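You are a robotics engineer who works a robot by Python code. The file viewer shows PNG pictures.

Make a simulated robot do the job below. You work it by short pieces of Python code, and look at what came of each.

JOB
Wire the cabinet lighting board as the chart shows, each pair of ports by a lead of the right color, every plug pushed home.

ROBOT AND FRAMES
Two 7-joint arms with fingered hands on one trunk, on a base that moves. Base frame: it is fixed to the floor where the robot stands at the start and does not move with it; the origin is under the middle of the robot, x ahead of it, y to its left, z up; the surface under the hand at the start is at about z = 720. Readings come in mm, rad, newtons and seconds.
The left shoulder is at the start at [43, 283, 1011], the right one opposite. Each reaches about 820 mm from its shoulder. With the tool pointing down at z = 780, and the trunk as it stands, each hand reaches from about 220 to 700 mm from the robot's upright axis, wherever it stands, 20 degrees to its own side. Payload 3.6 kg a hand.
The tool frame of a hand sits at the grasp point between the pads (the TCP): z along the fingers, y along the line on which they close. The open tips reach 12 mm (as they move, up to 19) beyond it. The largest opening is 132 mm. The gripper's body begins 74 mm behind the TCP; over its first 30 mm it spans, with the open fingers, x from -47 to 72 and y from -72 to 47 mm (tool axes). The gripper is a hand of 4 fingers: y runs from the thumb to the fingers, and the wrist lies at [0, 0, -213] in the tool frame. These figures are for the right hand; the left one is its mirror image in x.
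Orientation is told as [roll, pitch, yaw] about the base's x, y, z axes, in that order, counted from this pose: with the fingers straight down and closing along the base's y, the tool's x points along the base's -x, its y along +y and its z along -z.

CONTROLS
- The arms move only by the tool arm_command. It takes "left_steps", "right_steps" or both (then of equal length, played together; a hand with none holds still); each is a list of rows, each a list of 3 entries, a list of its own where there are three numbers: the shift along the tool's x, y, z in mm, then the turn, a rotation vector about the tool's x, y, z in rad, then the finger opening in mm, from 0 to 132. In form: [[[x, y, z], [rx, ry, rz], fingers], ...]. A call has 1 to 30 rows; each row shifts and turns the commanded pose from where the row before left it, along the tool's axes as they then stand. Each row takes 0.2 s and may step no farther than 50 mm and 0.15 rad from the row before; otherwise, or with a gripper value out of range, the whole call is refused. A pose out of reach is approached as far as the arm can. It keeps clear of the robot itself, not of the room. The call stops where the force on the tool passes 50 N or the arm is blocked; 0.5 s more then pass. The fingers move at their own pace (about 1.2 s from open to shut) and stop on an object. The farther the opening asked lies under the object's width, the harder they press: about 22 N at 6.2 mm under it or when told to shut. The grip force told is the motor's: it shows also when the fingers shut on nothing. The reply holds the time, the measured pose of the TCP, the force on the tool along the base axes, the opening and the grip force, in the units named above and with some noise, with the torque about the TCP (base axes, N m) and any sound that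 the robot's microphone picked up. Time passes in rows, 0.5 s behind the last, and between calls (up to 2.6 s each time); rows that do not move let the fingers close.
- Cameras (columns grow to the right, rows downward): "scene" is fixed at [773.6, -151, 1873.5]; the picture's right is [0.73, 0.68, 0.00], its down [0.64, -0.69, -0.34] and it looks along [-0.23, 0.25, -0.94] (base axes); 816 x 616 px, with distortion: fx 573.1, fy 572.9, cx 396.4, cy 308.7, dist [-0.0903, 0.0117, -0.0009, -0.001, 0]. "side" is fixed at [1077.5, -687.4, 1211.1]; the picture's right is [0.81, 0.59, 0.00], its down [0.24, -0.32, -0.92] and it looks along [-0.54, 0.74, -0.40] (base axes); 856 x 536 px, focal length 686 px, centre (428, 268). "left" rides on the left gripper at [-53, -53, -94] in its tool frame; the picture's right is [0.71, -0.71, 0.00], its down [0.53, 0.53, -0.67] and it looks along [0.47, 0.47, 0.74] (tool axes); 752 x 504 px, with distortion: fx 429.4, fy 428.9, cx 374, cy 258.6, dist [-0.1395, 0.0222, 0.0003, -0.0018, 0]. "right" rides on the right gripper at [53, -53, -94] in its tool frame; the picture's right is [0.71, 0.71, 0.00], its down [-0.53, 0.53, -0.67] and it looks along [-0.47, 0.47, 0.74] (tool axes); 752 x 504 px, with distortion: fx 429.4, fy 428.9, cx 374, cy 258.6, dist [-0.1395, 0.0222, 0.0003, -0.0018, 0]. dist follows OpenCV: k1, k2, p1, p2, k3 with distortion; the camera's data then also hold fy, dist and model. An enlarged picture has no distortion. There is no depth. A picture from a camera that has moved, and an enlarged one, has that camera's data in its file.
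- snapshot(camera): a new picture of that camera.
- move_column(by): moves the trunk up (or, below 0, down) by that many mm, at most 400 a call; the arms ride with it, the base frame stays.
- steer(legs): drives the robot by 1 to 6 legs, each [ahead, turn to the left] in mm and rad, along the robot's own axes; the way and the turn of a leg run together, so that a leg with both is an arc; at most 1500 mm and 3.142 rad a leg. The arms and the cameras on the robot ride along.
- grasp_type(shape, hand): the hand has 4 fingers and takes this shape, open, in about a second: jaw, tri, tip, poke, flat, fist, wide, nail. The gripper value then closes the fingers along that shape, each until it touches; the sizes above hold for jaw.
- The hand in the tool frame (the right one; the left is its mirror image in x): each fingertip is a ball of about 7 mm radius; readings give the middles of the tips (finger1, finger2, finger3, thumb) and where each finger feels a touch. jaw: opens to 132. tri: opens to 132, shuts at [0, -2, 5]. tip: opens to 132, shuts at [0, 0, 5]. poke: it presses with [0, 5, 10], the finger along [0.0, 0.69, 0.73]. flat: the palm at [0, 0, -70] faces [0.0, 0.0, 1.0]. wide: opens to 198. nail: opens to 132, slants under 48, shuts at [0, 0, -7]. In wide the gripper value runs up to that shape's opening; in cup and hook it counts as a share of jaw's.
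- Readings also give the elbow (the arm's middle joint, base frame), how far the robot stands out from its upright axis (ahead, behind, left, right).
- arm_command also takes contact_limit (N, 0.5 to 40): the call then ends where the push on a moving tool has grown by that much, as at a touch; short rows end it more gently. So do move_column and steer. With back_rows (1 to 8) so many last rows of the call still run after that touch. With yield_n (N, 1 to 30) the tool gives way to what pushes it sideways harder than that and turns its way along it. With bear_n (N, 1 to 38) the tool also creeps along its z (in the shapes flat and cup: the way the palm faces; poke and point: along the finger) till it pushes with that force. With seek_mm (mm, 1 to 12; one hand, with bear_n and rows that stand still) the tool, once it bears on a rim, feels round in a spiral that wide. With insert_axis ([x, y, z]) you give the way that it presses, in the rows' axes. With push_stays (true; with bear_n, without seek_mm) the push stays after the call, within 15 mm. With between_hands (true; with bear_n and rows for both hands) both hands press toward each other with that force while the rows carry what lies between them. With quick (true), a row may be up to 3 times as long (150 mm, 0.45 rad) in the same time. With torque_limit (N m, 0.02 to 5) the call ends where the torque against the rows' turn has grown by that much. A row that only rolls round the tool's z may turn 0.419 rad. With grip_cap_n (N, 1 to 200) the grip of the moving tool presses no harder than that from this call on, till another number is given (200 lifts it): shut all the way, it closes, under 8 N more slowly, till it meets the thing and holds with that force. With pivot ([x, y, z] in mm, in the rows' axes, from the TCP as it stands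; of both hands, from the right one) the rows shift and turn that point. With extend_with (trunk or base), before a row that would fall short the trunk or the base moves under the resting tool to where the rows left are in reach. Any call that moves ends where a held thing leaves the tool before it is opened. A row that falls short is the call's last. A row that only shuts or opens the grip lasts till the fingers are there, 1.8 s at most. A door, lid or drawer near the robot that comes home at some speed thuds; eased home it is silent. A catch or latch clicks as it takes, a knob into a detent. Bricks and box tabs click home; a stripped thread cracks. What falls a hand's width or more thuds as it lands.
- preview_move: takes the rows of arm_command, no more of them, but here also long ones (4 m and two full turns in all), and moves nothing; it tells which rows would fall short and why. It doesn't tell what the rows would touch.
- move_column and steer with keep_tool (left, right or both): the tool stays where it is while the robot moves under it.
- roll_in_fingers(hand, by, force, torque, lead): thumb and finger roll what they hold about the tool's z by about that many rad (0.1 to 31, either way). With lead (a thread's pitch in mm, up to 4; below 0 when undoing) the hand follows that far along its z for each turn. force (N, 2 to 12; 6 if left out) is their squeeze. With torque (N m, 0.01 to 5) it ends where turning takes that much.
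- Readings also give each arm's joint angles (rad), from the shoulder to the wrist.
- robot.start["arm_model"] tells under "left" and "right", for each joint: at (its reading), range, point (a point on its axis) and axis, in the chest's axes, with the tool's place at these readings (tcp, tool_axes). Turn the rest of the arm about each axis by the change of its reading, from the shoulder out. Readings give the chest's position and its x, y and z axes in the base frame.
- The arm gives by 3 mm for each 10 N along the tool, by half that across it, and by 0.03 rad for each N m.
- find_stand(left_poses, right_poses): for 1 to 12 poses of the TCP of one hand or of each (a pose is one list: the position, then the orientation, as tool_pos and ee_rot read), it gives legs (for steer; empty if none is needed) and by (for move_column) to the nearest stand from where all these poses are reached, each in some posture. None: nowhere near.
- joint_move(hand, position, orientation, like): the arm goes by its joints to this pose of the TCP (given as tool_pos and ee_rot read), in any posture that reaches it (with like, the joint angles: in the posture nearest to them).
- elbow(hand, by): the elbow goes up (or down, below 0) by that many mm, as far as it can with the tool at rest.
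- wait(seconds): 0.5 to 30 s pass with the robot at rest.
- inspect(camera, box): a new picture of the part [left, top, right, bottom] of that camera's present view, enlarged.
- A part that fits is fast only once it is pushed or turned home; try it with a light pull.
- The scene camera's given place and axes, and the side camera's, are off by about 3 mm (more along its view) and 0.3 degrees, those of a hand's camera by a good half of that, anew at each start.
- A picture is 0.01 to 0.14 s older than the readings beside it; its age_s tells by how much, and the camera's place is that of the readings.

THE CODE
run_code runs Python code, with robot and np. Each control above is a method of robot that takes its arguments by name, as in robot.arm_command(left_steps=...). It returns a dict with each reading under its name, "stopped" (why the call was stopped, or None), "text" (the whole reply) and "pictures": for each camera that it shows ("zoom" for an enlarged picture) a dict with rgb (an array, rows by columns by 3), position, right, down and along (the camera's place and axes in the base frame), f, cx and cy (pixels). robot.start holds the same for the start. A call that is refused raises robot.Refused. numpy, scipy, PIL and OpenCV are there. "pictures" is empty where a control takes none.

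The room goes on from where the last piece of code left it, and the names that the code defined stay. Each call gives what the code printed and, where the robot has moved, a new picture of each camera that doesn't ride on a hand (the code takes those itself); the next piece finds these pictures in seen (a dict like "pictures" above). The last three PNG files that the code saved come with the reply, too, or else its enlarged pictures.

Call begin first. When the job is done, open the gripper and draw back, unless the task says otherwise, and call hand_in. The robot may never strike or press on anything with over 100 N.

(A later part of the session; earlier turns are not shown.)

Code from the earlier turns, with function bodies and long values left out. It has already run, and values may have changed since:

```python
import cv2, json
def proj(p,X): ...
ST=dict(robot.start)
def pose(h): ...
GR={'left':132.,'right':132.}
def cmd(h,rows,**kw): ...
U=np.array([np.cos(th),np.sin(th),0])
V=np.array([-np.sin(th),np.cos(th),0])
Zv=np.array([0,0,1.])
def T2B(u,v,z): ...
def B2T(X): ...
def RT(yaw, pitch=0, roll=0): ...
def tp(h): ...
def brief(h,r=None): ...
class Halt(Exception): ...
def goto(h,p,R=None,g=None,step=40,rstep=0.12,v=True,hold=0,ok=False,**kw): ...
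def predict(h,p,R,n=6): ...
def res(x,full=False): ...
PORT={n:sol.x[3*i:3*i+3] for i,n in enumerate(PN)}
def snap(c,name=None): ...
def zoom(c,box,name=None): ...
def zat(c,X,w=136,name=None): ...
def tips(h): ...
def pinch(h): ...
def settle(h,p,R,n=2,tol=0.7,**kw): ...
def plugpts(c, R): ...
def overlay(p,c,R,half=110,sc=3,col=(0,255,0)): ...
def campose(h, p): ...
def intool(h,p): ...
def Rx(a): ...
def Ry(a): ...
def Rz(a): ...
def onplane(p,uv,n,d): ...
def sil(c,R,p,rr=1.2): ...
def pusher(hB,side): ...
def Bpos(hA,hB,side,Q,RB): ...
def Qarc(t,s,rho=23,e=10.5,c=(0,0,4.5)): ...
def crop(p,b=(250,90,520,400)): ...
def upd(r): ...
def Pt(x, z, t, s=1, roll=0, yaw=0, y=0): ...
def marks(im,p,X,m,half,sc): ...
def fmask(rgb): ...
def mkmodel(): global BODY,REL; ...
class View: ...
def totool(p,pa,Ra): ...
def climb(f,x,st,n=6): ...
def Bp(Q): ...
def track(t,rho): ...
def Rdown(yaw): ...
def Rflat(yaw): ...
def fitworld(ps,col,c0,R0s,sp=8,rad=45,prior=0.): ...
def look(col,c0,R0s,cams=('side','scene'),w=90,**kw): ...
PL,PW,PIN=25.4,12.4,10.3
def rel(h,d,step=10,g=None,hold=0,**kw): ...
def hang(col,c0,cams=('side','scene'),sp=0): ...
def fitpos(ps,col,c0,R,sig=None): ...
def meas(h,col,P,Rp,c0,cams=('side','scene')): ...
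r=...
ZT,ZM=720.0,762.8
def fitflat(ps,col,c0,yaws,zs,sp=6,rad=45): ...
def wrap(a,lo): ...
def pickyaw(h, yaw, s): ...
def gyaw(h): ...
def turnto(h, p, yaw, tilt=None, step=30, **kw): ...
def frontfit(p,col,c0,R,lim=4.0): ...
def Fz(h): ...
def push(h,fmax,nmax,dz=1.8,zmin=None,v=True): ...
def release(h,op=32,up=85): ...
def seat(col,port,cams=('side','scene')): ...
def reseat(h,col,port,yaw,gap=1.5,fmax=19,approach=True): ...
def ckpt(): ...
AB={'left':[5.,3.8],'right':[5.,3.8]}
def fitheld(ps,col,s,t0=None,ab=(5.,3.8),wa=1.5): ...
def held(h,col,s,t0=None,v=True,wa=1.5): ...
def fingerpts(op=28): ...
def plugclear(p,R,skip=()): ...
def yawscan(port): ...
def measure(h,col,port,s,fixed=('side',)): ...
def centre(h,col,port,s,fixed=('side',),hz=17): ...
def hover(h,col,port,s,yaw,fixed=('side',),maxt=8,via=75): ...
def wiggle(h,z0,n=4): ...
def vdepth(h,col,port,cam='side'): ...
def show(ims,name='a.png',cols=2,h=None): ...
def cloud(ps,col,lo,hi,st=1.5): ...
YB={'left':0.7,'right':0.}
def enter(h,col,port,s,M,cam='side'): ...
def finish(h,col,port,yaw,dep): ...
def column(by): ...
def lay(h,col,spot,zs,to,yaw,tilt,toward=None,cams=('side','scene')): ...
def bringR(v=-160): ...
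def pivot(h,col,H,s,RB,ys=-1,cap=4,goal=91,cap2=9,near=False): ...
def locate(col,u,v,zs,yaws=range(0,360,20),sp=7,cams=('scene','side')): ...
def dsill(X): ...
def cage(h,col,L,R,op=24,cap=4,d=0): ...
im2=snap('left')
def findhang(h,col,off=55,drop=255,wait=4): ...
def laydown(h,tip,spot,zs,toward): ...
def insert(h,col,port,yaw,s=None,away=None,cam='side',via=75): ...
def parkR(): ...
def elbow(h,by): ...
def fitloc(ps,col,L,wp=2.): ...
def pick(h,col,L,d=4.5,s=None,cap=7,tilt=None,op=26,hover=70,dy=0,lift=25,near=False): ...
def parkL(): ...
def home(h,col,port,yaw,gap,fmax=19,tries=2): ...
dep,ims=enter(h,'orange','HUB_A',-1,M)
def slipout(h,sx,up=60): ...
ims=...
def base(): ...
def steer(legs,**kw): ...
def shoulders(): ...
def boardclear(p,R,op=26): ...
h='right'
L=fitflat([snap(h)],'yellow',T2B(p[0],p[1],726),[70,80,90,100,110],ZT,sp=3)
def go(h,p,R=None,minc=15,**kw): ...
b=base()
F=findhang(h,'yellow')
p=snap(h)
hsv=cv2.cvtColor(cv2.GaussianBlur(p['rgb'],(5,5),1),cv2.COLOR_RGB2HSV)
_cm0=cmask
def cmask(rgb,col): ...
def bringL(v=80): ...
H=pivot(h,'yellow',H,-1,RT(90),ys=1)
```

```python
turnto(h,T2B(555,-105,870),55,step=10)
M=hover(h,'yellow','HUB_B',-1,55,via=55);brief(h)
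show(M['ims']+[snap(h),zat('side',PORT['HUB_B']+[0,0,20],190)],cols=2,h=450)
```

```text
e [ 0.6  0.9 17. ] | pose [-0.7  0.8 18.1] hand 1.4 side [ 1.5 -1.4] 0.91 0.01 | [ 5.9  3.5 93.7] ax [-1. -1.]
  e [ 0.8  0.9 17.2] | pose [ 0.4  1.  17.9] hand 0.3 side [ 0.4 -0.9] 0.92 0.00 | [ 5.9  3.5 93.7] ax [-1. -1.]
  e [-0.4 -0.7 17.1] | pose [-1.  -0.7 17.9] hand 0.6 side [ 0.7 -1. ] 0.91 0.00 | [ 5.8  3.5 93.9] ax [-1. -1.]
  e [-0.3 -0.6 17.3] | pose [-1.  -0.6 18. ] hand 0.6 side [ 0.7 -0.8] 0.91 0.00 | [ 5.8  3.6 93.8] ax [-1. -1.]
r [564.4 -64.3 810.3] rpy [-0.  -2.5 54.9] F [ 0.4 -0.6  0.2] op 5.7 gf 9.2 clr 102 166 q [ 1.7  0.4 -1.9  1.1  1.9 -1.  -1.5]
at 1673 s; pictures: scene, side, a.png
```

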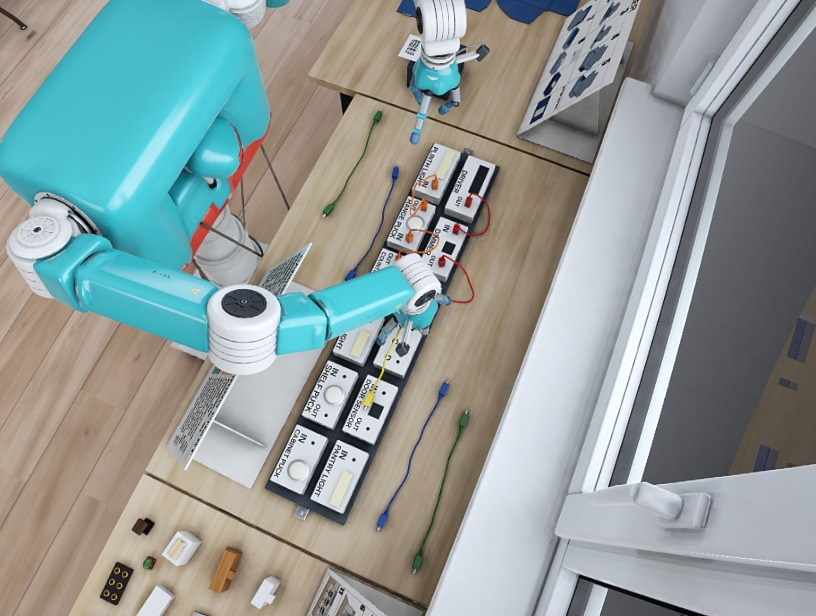

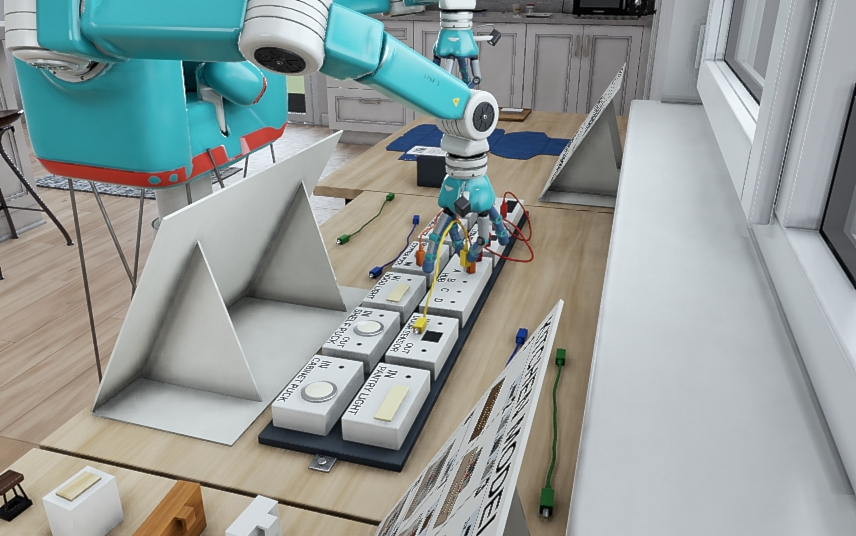

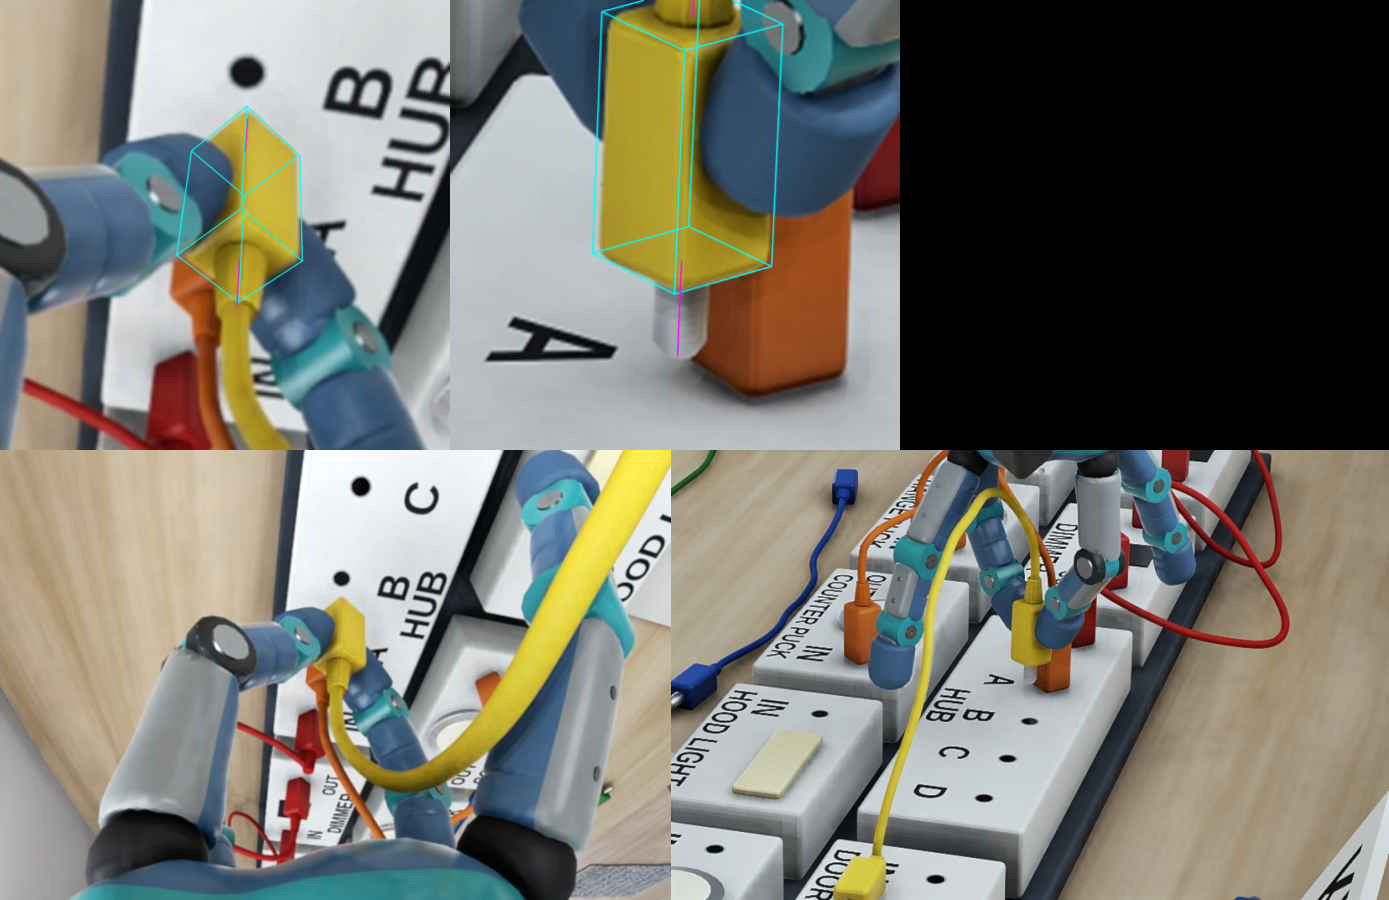

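```python
dep,ims=enter(h,'yellow','HUB_B',-1,M)
release(h,op=26,up=3);home(h,'yellow','HUB_B',55,max(0,PIN-dep))
r=rel(h,[0,0,100],step=5,contact_limit=2.5);assert not r['stopped']
go(h,T2B(520,-400,1060),None,v=False)
x,im2=seat('yellow','HUB_B');L=locate('yellow',541,-232,ZM)
show(ims[-1:]+im2+L['ims']+[zat('scene',T2B(540,-150,800),170)],cols=3,h=450)
```

```text
push 31.6/0.4 29.2/-0.2 28.0/0.7 28.2/2.4 27.4/2.4 25.5/5.4 25.1/7.4 F [-0.9  1.6  7.4] T [-0.01, 0.04, -0.05]
  seen depth 2.4 lateral 0.4 fit 0.88 0.01
  rim; side force [-0.6  2.   0. ]
  push 27.3/2.1 26.8/4.4 26.5/5.7 24.8/7.0 F [0.4 0.4 7. ] T [0.01, 0.06, 0.01]
  seen depth 1.7 lateral 1.0 fit 0.88 0.01
  rim; side force [-0.3  1.   0. ]
  push 23.9/5.7 23.5/6.1 F [ 0.3 -1.4  6.1] T [-0.04, -0.03, 0.01]
  seen depth 1.7 lateral 1.0 fit 0.88 0.01
  rim; side force [ 0.4 -1.4  0. ]
  push 26.4/3.6 26.3/6.0 25.8/6.7 F [-0.3 -1.1  6.7] T [-0.01, 0.03, -0.01]
  seen depth 1.8 lateral 1.1 fit 0.87 0.01
  rim; side force [-0.5  0.2  0. ]
  push 25.8/4.5 25.6/7.1 F [-0.3  1.5  7.1] T [-0.07, 0.03, -0.03]
  seen depth 1.5 lateral 1.5 fit 0.87 0.01
  rim; side force [0.2 1.3 0. ]
Traceback (most recent call last):
  File "code146", line 1, in <module>
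    dep,ims=enter(h,'yellow','HUB_B',-1,M)
            ~~~~~^^^^^^^^^^^^^^^^^^^^^^^^^
  File "code80", line 20, in enter
    show(ims,cols=4,h=400);raise Halt('hole not found')
                           ^^^^^^^^^^^^^^^^^^^^^^^^^^^^
Halt: hole not found
at 1704 s; pictures: scene, side, a.png
```

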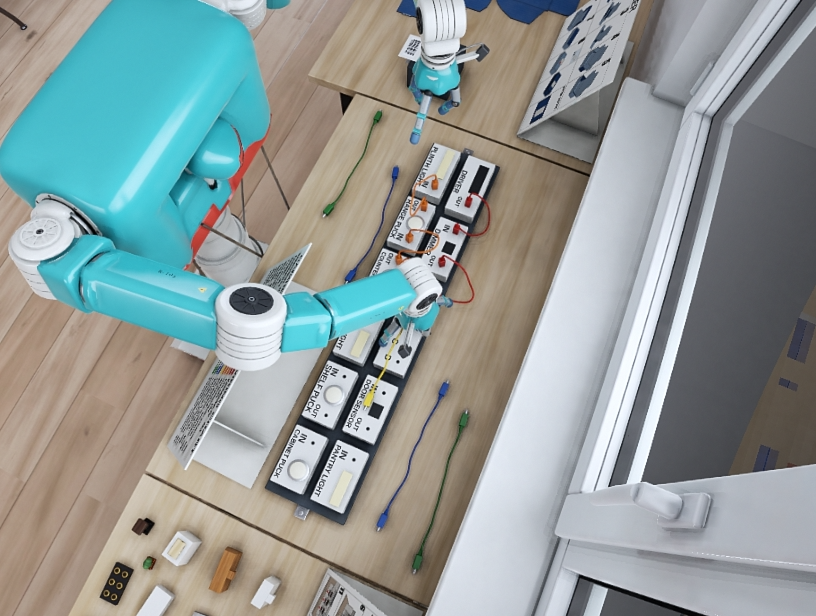

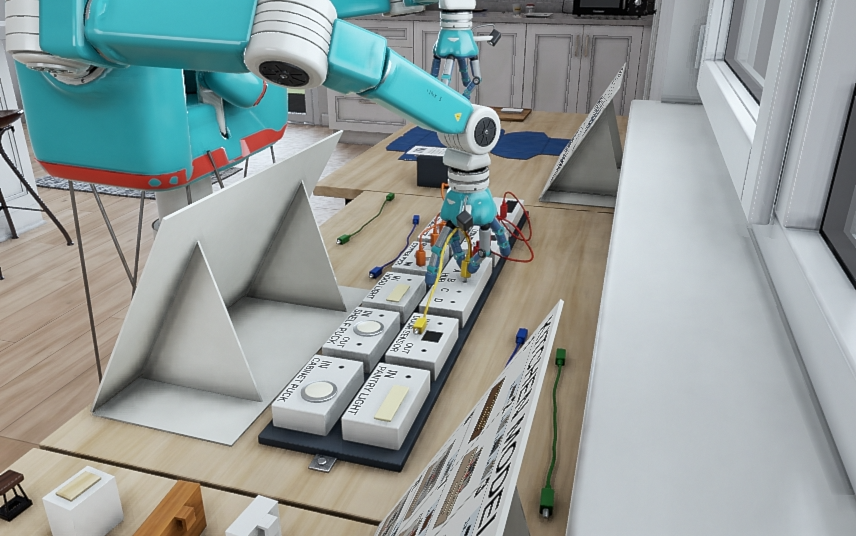

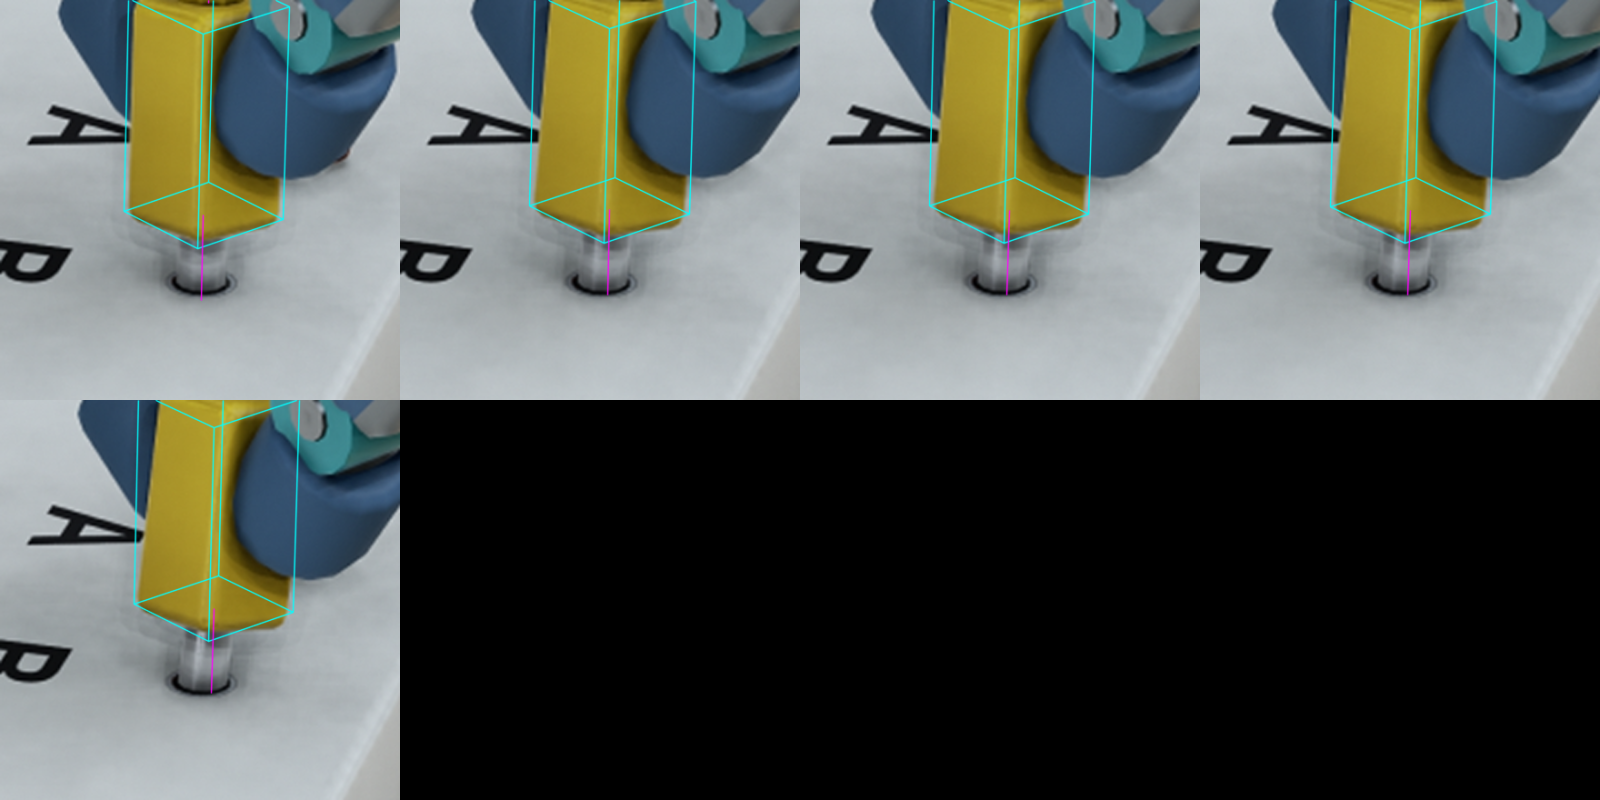

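```python
brief(h);H=held(h,'yellow',-1,95,wa=0.5);i0=H['ims']+[zat('side',PORT['HUB_B']+[0,0,15],60)]
rel(h,[0,0,15],step=3,hold=1);H=held(h,'yellow',-1,95,wa=0.5);brief(h)
show(i0+H['ims']+[zat('side',PORT['HUB_B']+[0,0,25],60)],cols=2,h=450)
```

```text
r [567.4 -59.3 788.1] rpy [ 0.  -2.5 55. ] F [-1.3  0.2  1.2] op 5.3 gf 16.5 clr 88 164 q [ 1.6  0.3 -1.9  1.1  1.9 -1.  -1.6]  
held [ 3.2  5.1 97.7  0.3  1.  -1. ] tip [ 8.6  0.3 25.8] 296 op 5.3
held [ 3.2  5.2 94.5  0.3  1.7 -0.5] tip [ 7.2  0.2 26.2] 280 op 5.3
r [566.2 -58.3 803.9] rpy [ 0.  -2.5 55. ] F [ 0.1 -0.3  0.4] op 5.3 gf 15.9 clr 97 164 q [ 1.7  0.3 -1.9  1.1  1.9 -1.  -1.5]
at 1705 s; pictures: scene, side, a.png
```

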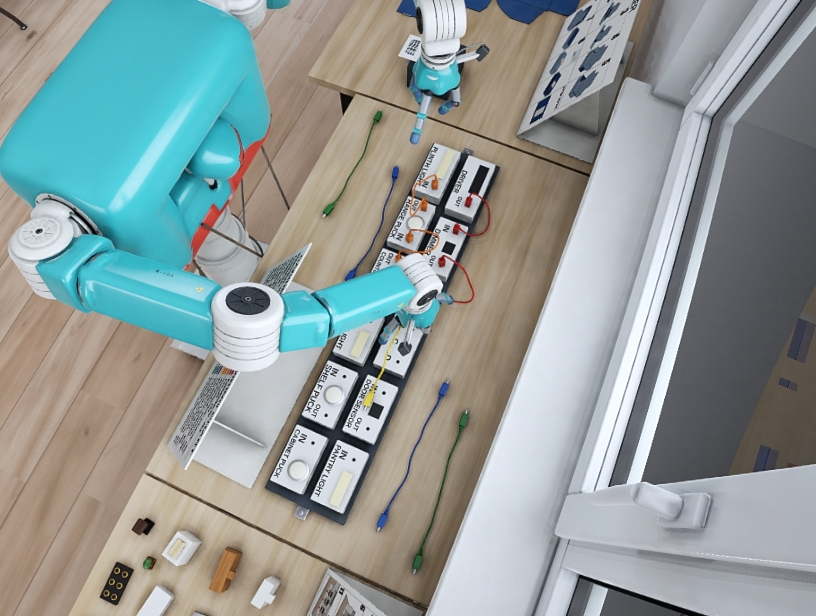

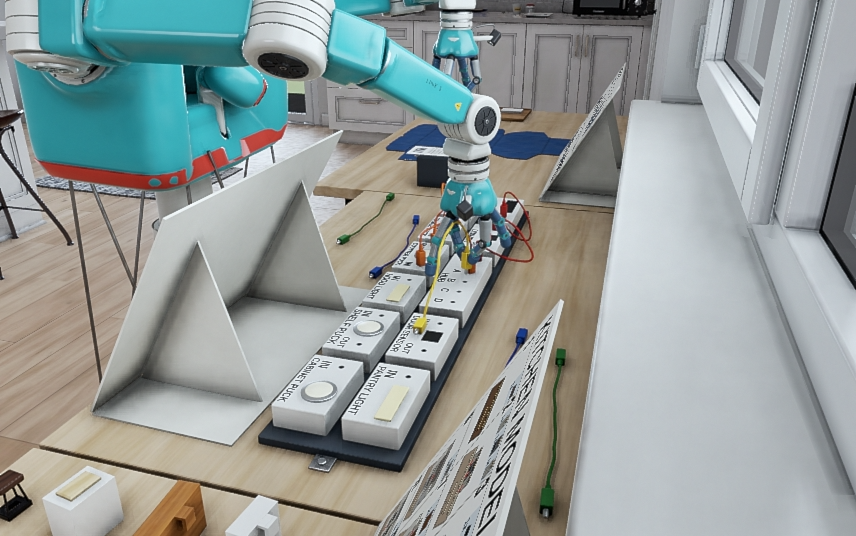

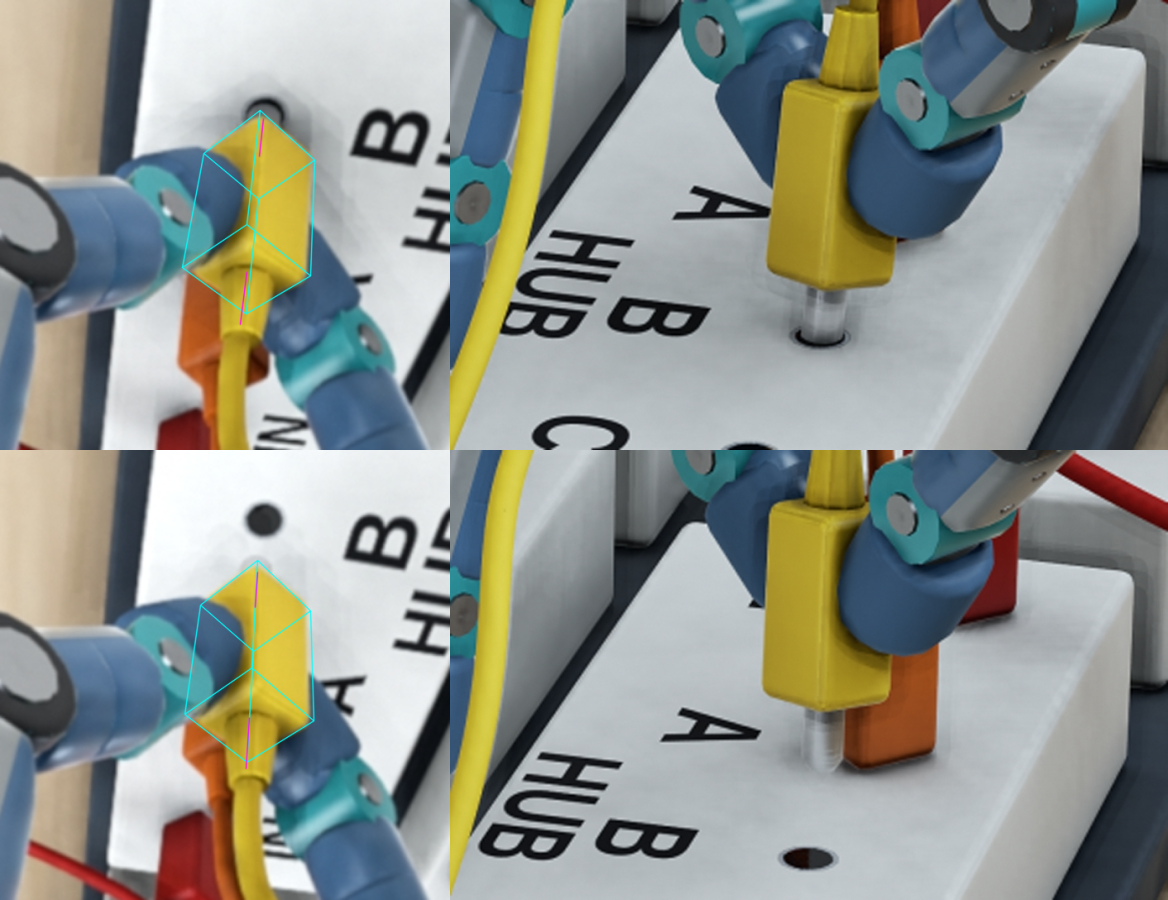

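```python
def lean(h,col,s):
    H=held(h,col,s,90,v=False,wa=0.6);pa,Ra=pose(h);ax=Ra@H['R'][:,0];x=Ra[:,0]*[1,1,0];x/=np.linalg.norm(x)
    AB[h]=[0.5*(AB[h][0]+H['x'][0]),0.5*(AB[h][1]+H['x'][1])]
    return np.degrees(np.arcsin(ax@x)),x,H
def enter(h,col,port,s,M,cam='side',fmax=9.5,bias=1.5):
    P=PORT[port];z0=tp(h)[2]-M['e'][2];R=pose(h)[1];ims=[];log=[]
    cmd(h,[[[0,0,0],[0,0,0],0]],grip_cap_n=17)
    rel(h,-M['e']*[0.6,0.6,0]+R[:,1]*[1,1,0]*YB[h]+[0,0,-(M['e'][2]-2.5)],step=3,hold=1)
    for k in range(14):
        d=np.array([0,0,-1.4]);Fl=np.array(ST[h+'_contact_force']);yv=R[:,1]*[1,1,0]
        if Fz(h)>1.8:
            a,x,H=lean(h,col,s);d+=x*np.clip((a-s*bias)*0.35,-1.2,1.2)
            if abs(Fl@yv)>1.2: d+=0.15*(Fl@yv)*yv
            dep,ok,im=vdepth(h,col,port,cam);ims.append(im);log.append('F%.1f lean%.1f'%(Fz(h),a))
            if ok and dep>=3.9 and Fz(h)>5: print('  ',log);return dep,ims
            if Fz(h)>fmax or not ok or H['x'][0]<0.5 or ST[h+'_opening']<4: break
        if tp(h)[2]<z0-10: break
        rel(h,d,step=0.9,hold=2)
    print('  ',log);show(ims[-6:]+[snap(h)],cols=4,h=400);raise Halt('not entered')
AB[h]=[3.3,5.0]
M=hover(h,'yellow','HUB_B',-1,55,via=25);brief(h)
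dep,ims=enter(h,'yellow','HUB_B',-1,M);show(ims,cols=4,h=400)
```

```text
e [ 1.  -1.  16.6] | pose [ 0.7 -1.  18.5] hand 0.0 side [ 0.4 -2.3] 0.92 0.00 | [ 3.6  5.1 94.3] ax [ 0. -0.]
  e [ 0.3 -0.4 16.2] | pose [-0.7 -0.4 18.4] hand 0.8 side [ 1.1 -2.6] 0.92 0.01 | [ 3.8  4.9 94.5] ax [-0. -1.]
r [565.  -63.1 808.7] rpy [-0.3 -4.  55.5] F [-0.3  0.  -0.8] op 5.3 gf 15.7 clr 99 168 q [ 1.7  0.4 -1.9  1.2  1.9 -1.  -1.5]  
  seen depth 0.7 lateral 0.4 fit 0.90 0.01
  seen depth 1.8 lateral 0.1 fit 0.90 0.01
  seen depth 2.1 lateral 0.1 fit 0.89 0.01
  seen depth 2.4 lateral -0.1 fit 0.88 0.01
  seen depth 2.4 lateral -0.2 fit 0.88 0.01
  seen depth 2.5 lateral -0.0 fit 0.87 0.00
  seen depth 2.6 lateral 0.1 fit 0.86 0.00
   ['F2.2 lean1.0', 'F2.9 lean0.1', 'F3.5 lean-0.7', 'F5.9 lean-1.4', 'F7.5 lean-1.3', 'F8.7 lean-1.0', 'F10.8 lean-0.3']
Traceback (most recent call last):
  File "code148", line 22, in <module>
    dep,ims=enter(h,'yellow','HUB_B',-1,M);show(ims,cols=4,h=400)
            ~~~~~^^^^^^^^^^^^^^^^^^^^^^^^^
  File "code148", line 19, in enter
    print('  ',log);show(ims[-6:]+[snap(h)],cols=4,h=400);raise Halt('not entered')
                                                          ^^^^^^^^^^^^^^^^^^^^^^^^^
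Halt: not entered
at 1717 s; pictures: scene, side, a.png
```

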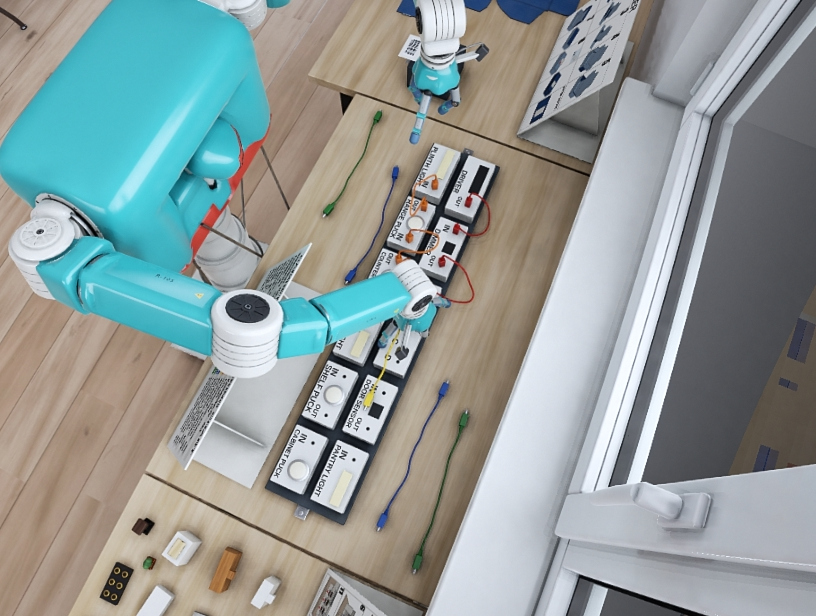

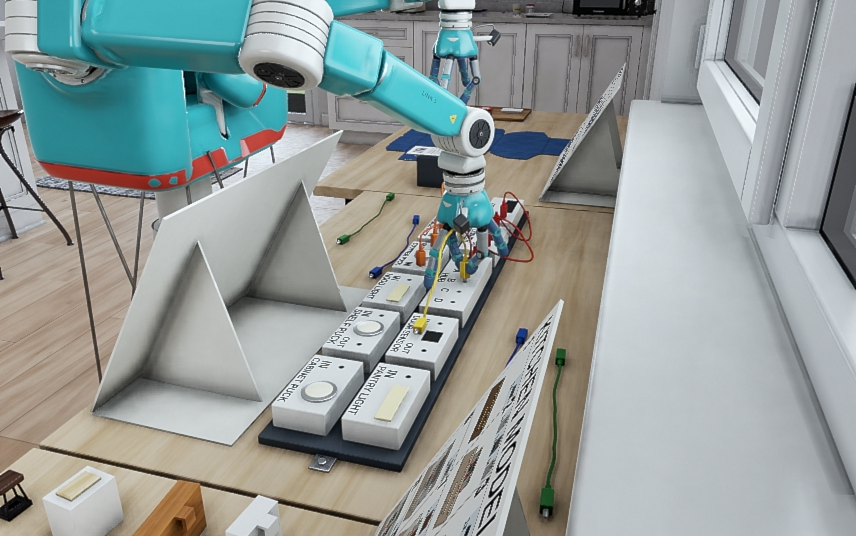

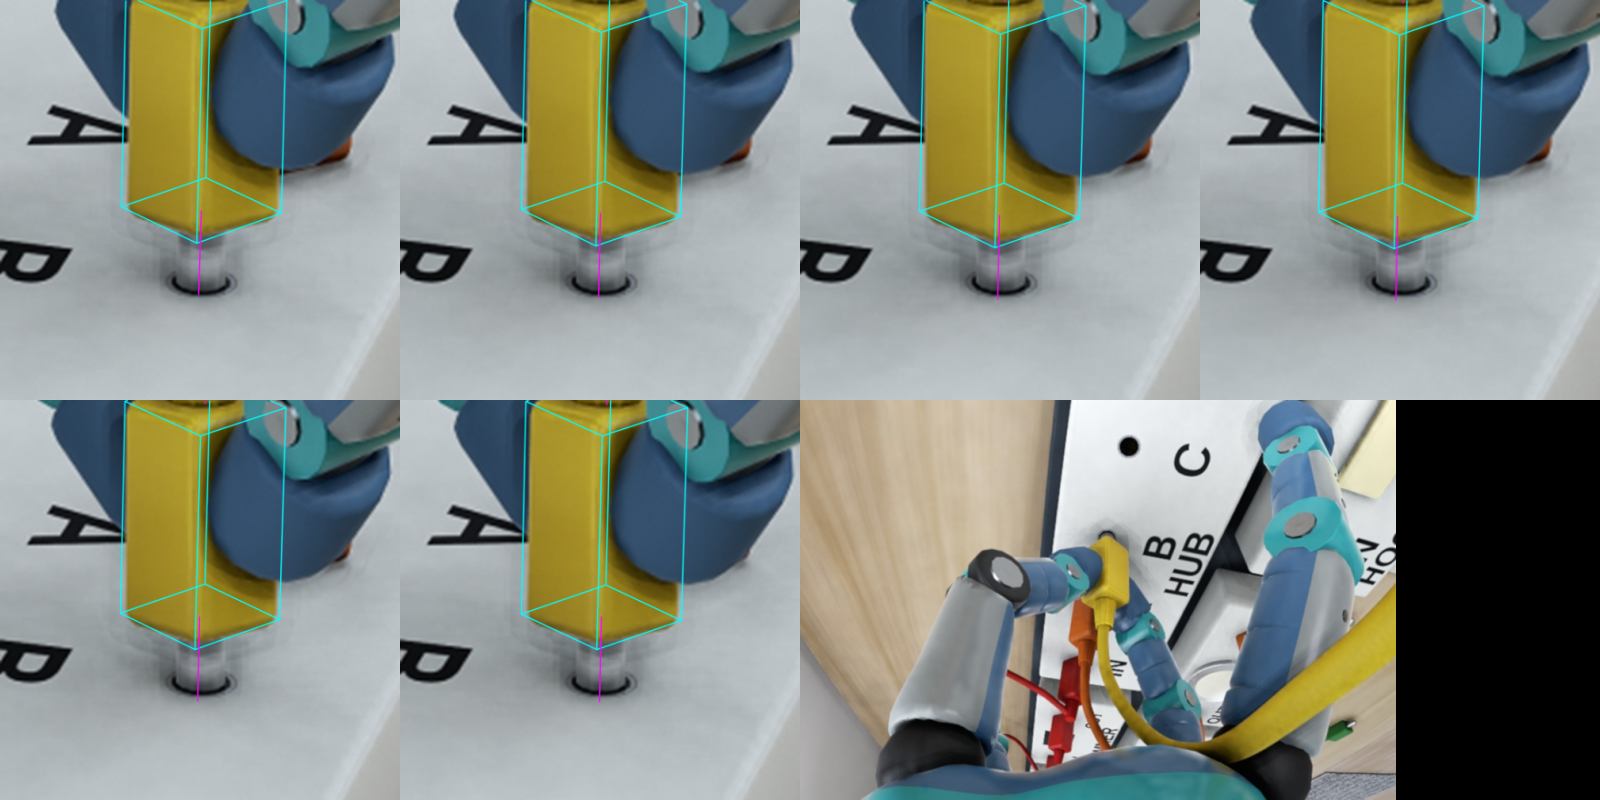

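```python
upd(robot.wait(seconds=1.5));print(B2T(ST[h+'_contact_force']),pose(h)[1].T@np.array(ST[h+'_contact_force']),pose(h)[1].T@np.array(ST[h+'_torque']),ST[h+'_touch'],ST[h+'_opening'],tips(h))
P=PORT['HUB_B'];p=snap(h);uv=proj(p,P)
z1=zoom(h,[uv[0]-63,uv[1]-42,uv[0]+63,uv[1]+42]);z2=zat('side',P+[0,0,3],28)
for z in(z1,z2):
    c=np.array([proj(z,P+3.4*(np.cos(a)*U+np.sin(a)*V)) for a in np.linspace(0,6.3,24)]);z['rgb']=z['rgb'].copy()
    for q in c: cv2.circle(z['rgb'],tuple(np.round(q).astype(int).tolist()),1,(255,0,255),-1)
show([z1,z2],h=560)
```

```text
[ 0.8  0.7 11.2] [ -1.8  -0.3 -11.1] [-0.  0.  0.] [None, [0.7, 8.5, 6.0], None, [0.4, -5.0, 5.4]] 6.1 [[ 75.7  -0.5   4.5]
 [ -0.5   9.2   4.8]
 [-76.1   0.5   4.4]
 [  0.   -4.6   3.3]]
at 1718 s; pictures: scene, side, a.png
```

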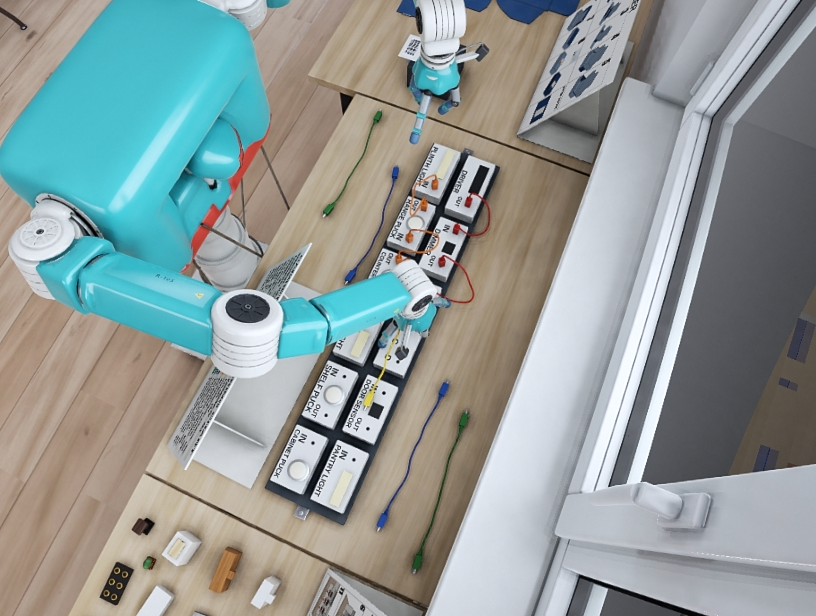

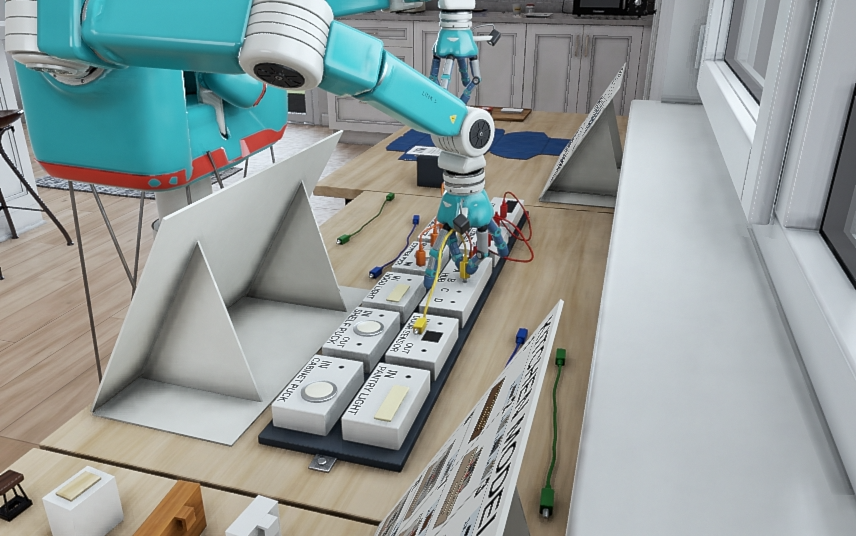

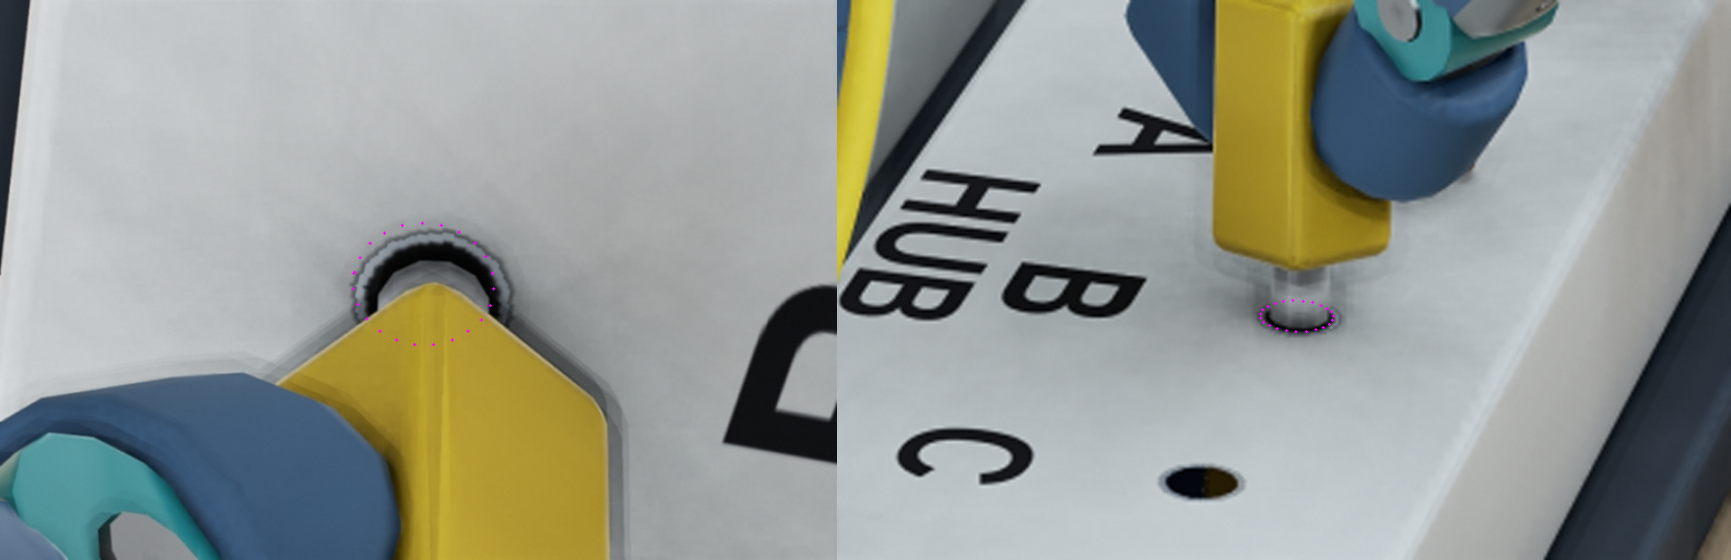

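```python
def twist(h,X,seq,dz=0):
    pa,Ra=pose(h);ax=Ra.T@(-Zv);pv=Ra.T@(X-pa)
    rows=[[(ax*dz/len(seq)).tolist(),(ax*np.radians(a)).tolist(),float(GR[h])] for a in seq]+[[[0,0,0],[0,0,0],float(GR[h])]]*2
    return cmd(h,rows,pivot=pv.tolist())
ims=[]
for seq in([3,3],[-3,-3,-3,-3],[3,3]):
    twist(h,P,seq);dep,ok,im=vdepth(h,'yellow','HUB_B');ims.append(im);print(tp(h)-B2T(P),B2T(ST[h+'_contact_force']),ST[h+'_torque'],ST[h+'_opening'],ST['stopped'])
show(ims,cols=3,h=400)
```

```text
seen depth 3.1 lateral 0.3 fit 0.82 0.01
[ 2.6  4.8 23.7] [-0.7  2.9 10.3] [0.01, 0.05, 0.03] 6.1 None
  seen depth 3.3 lateral 0.1 fit 0.88 0.00
[ 3.3  5.4 24.8] [-0.2  3.5 10.3] [0.04, 0.06, -0.04] 5.9 None
  seen depth 3.5 lateral 0.1 fit 0.85 0.00
[ 3.5  4.9 24.8] [-0.3  2.   8.2] [0.01, 0.05, -0.01] 5.9 None
at 1721 s; pictures: scene, side, a.png
```

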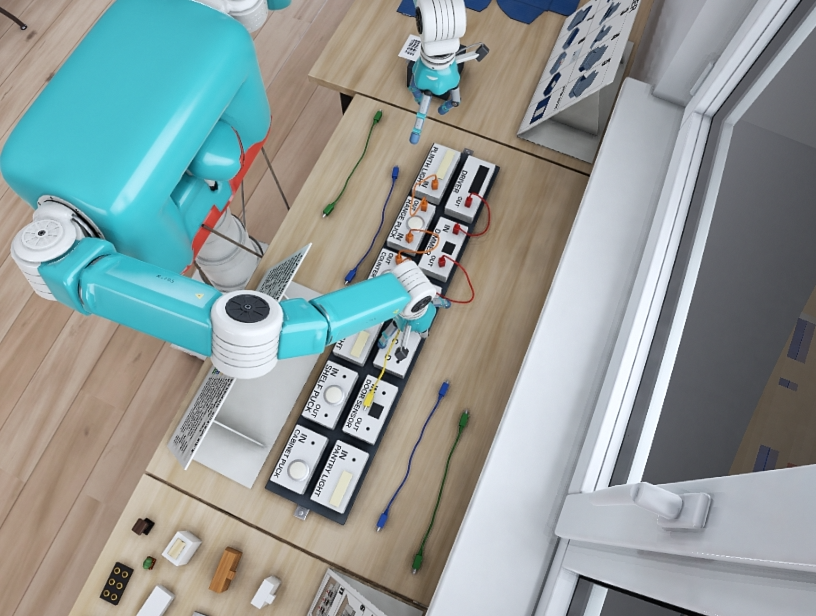

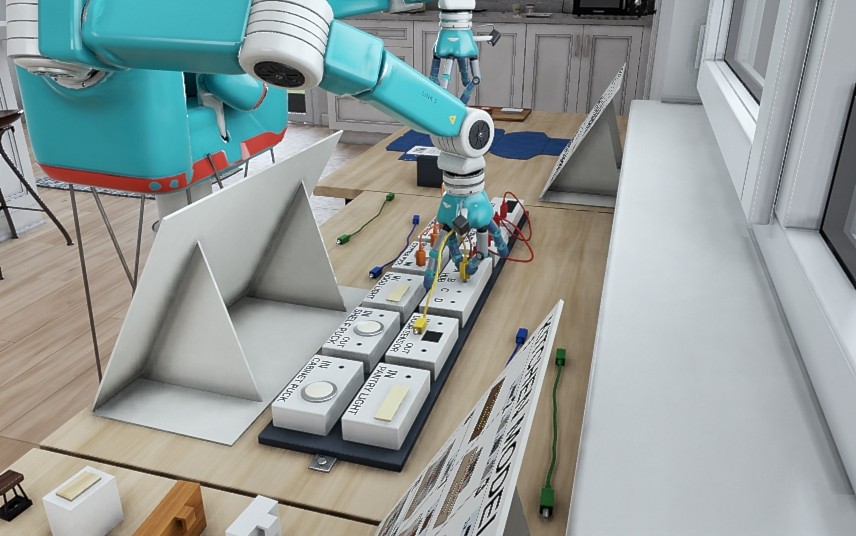

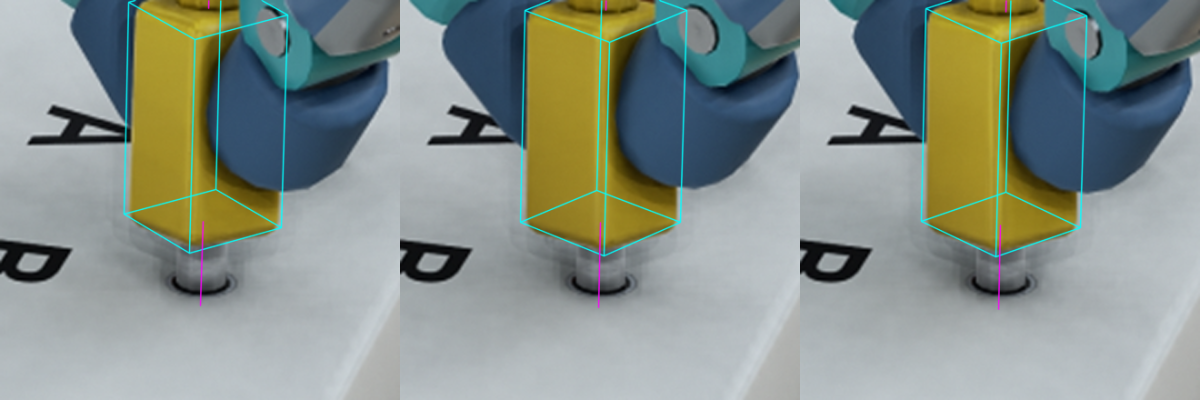

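```python
ims=[]
for k in range(5):
    Fl=np.array(ST[h+'_contact_force'])*[1,1,0];rel(h,Fl*0.2+[0,0,-0.9 if Fz(h)<10.5 else -0.01],step=1)
    twist(h,P,[3,3,-3,-3,-3,-3,3,3]);dep,ok,im=vdepth(h,'yellow','HUB_B');ims.append(im);a,x,H=lean(h,'yellow',-1)
    print(tp(h)-B2T(P),B2T(ST[h+'_contact_force']),ST[h+'_opening'],'lean %.1f'%a,H['x'][:3])
    if dep>4.3 or H['x'][0]<1 or ST[h+'_opening']<4.5: break
show(ims,cols=5,h=350)
```

```text
seen depth 3.8 lateral 0.2 fit 0.85 0.01
[ 2.   4.6 23.4] [-1.3  0.7 10.6] 5.9 lean -0.3 [ 0.4  5.6 94. ]
at 1724 s; pictures: scene, side, a.png
```

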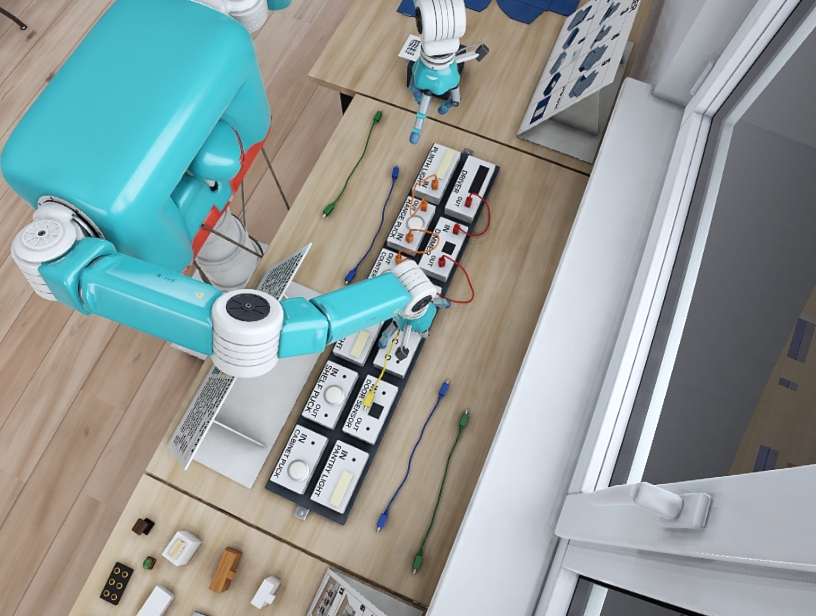

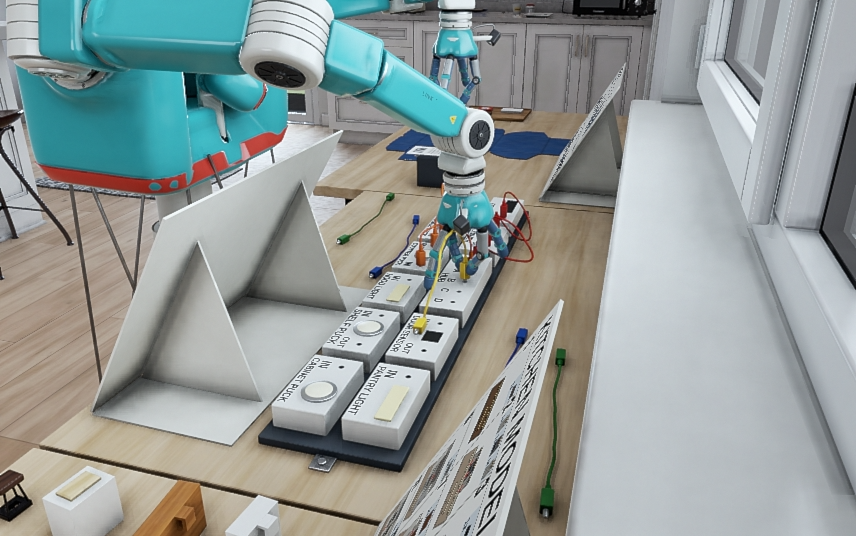

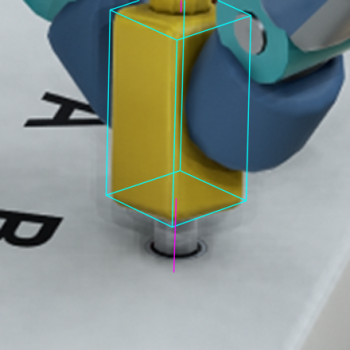

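```python
for i in range(5):
    if Fz(h)<2.5: break
    rel(h,[0,0,min(4,Fz(h)*0.35)],step=2,hold=1)
cmd(h,[[[0,0,0],[0,0,0],18]]*3)
dep,ok,im=vdepth(h,'yellow','HUB_B');print(tp(h)-B2T(P))
show([im,snap(h)],h=450)
```

```text
seen depth 4.2 lateral 0.3 fit 0.93 0.00
[ 0.7  4.9 23.9]
at 1727 s; pictures: scene, side, a.png
```

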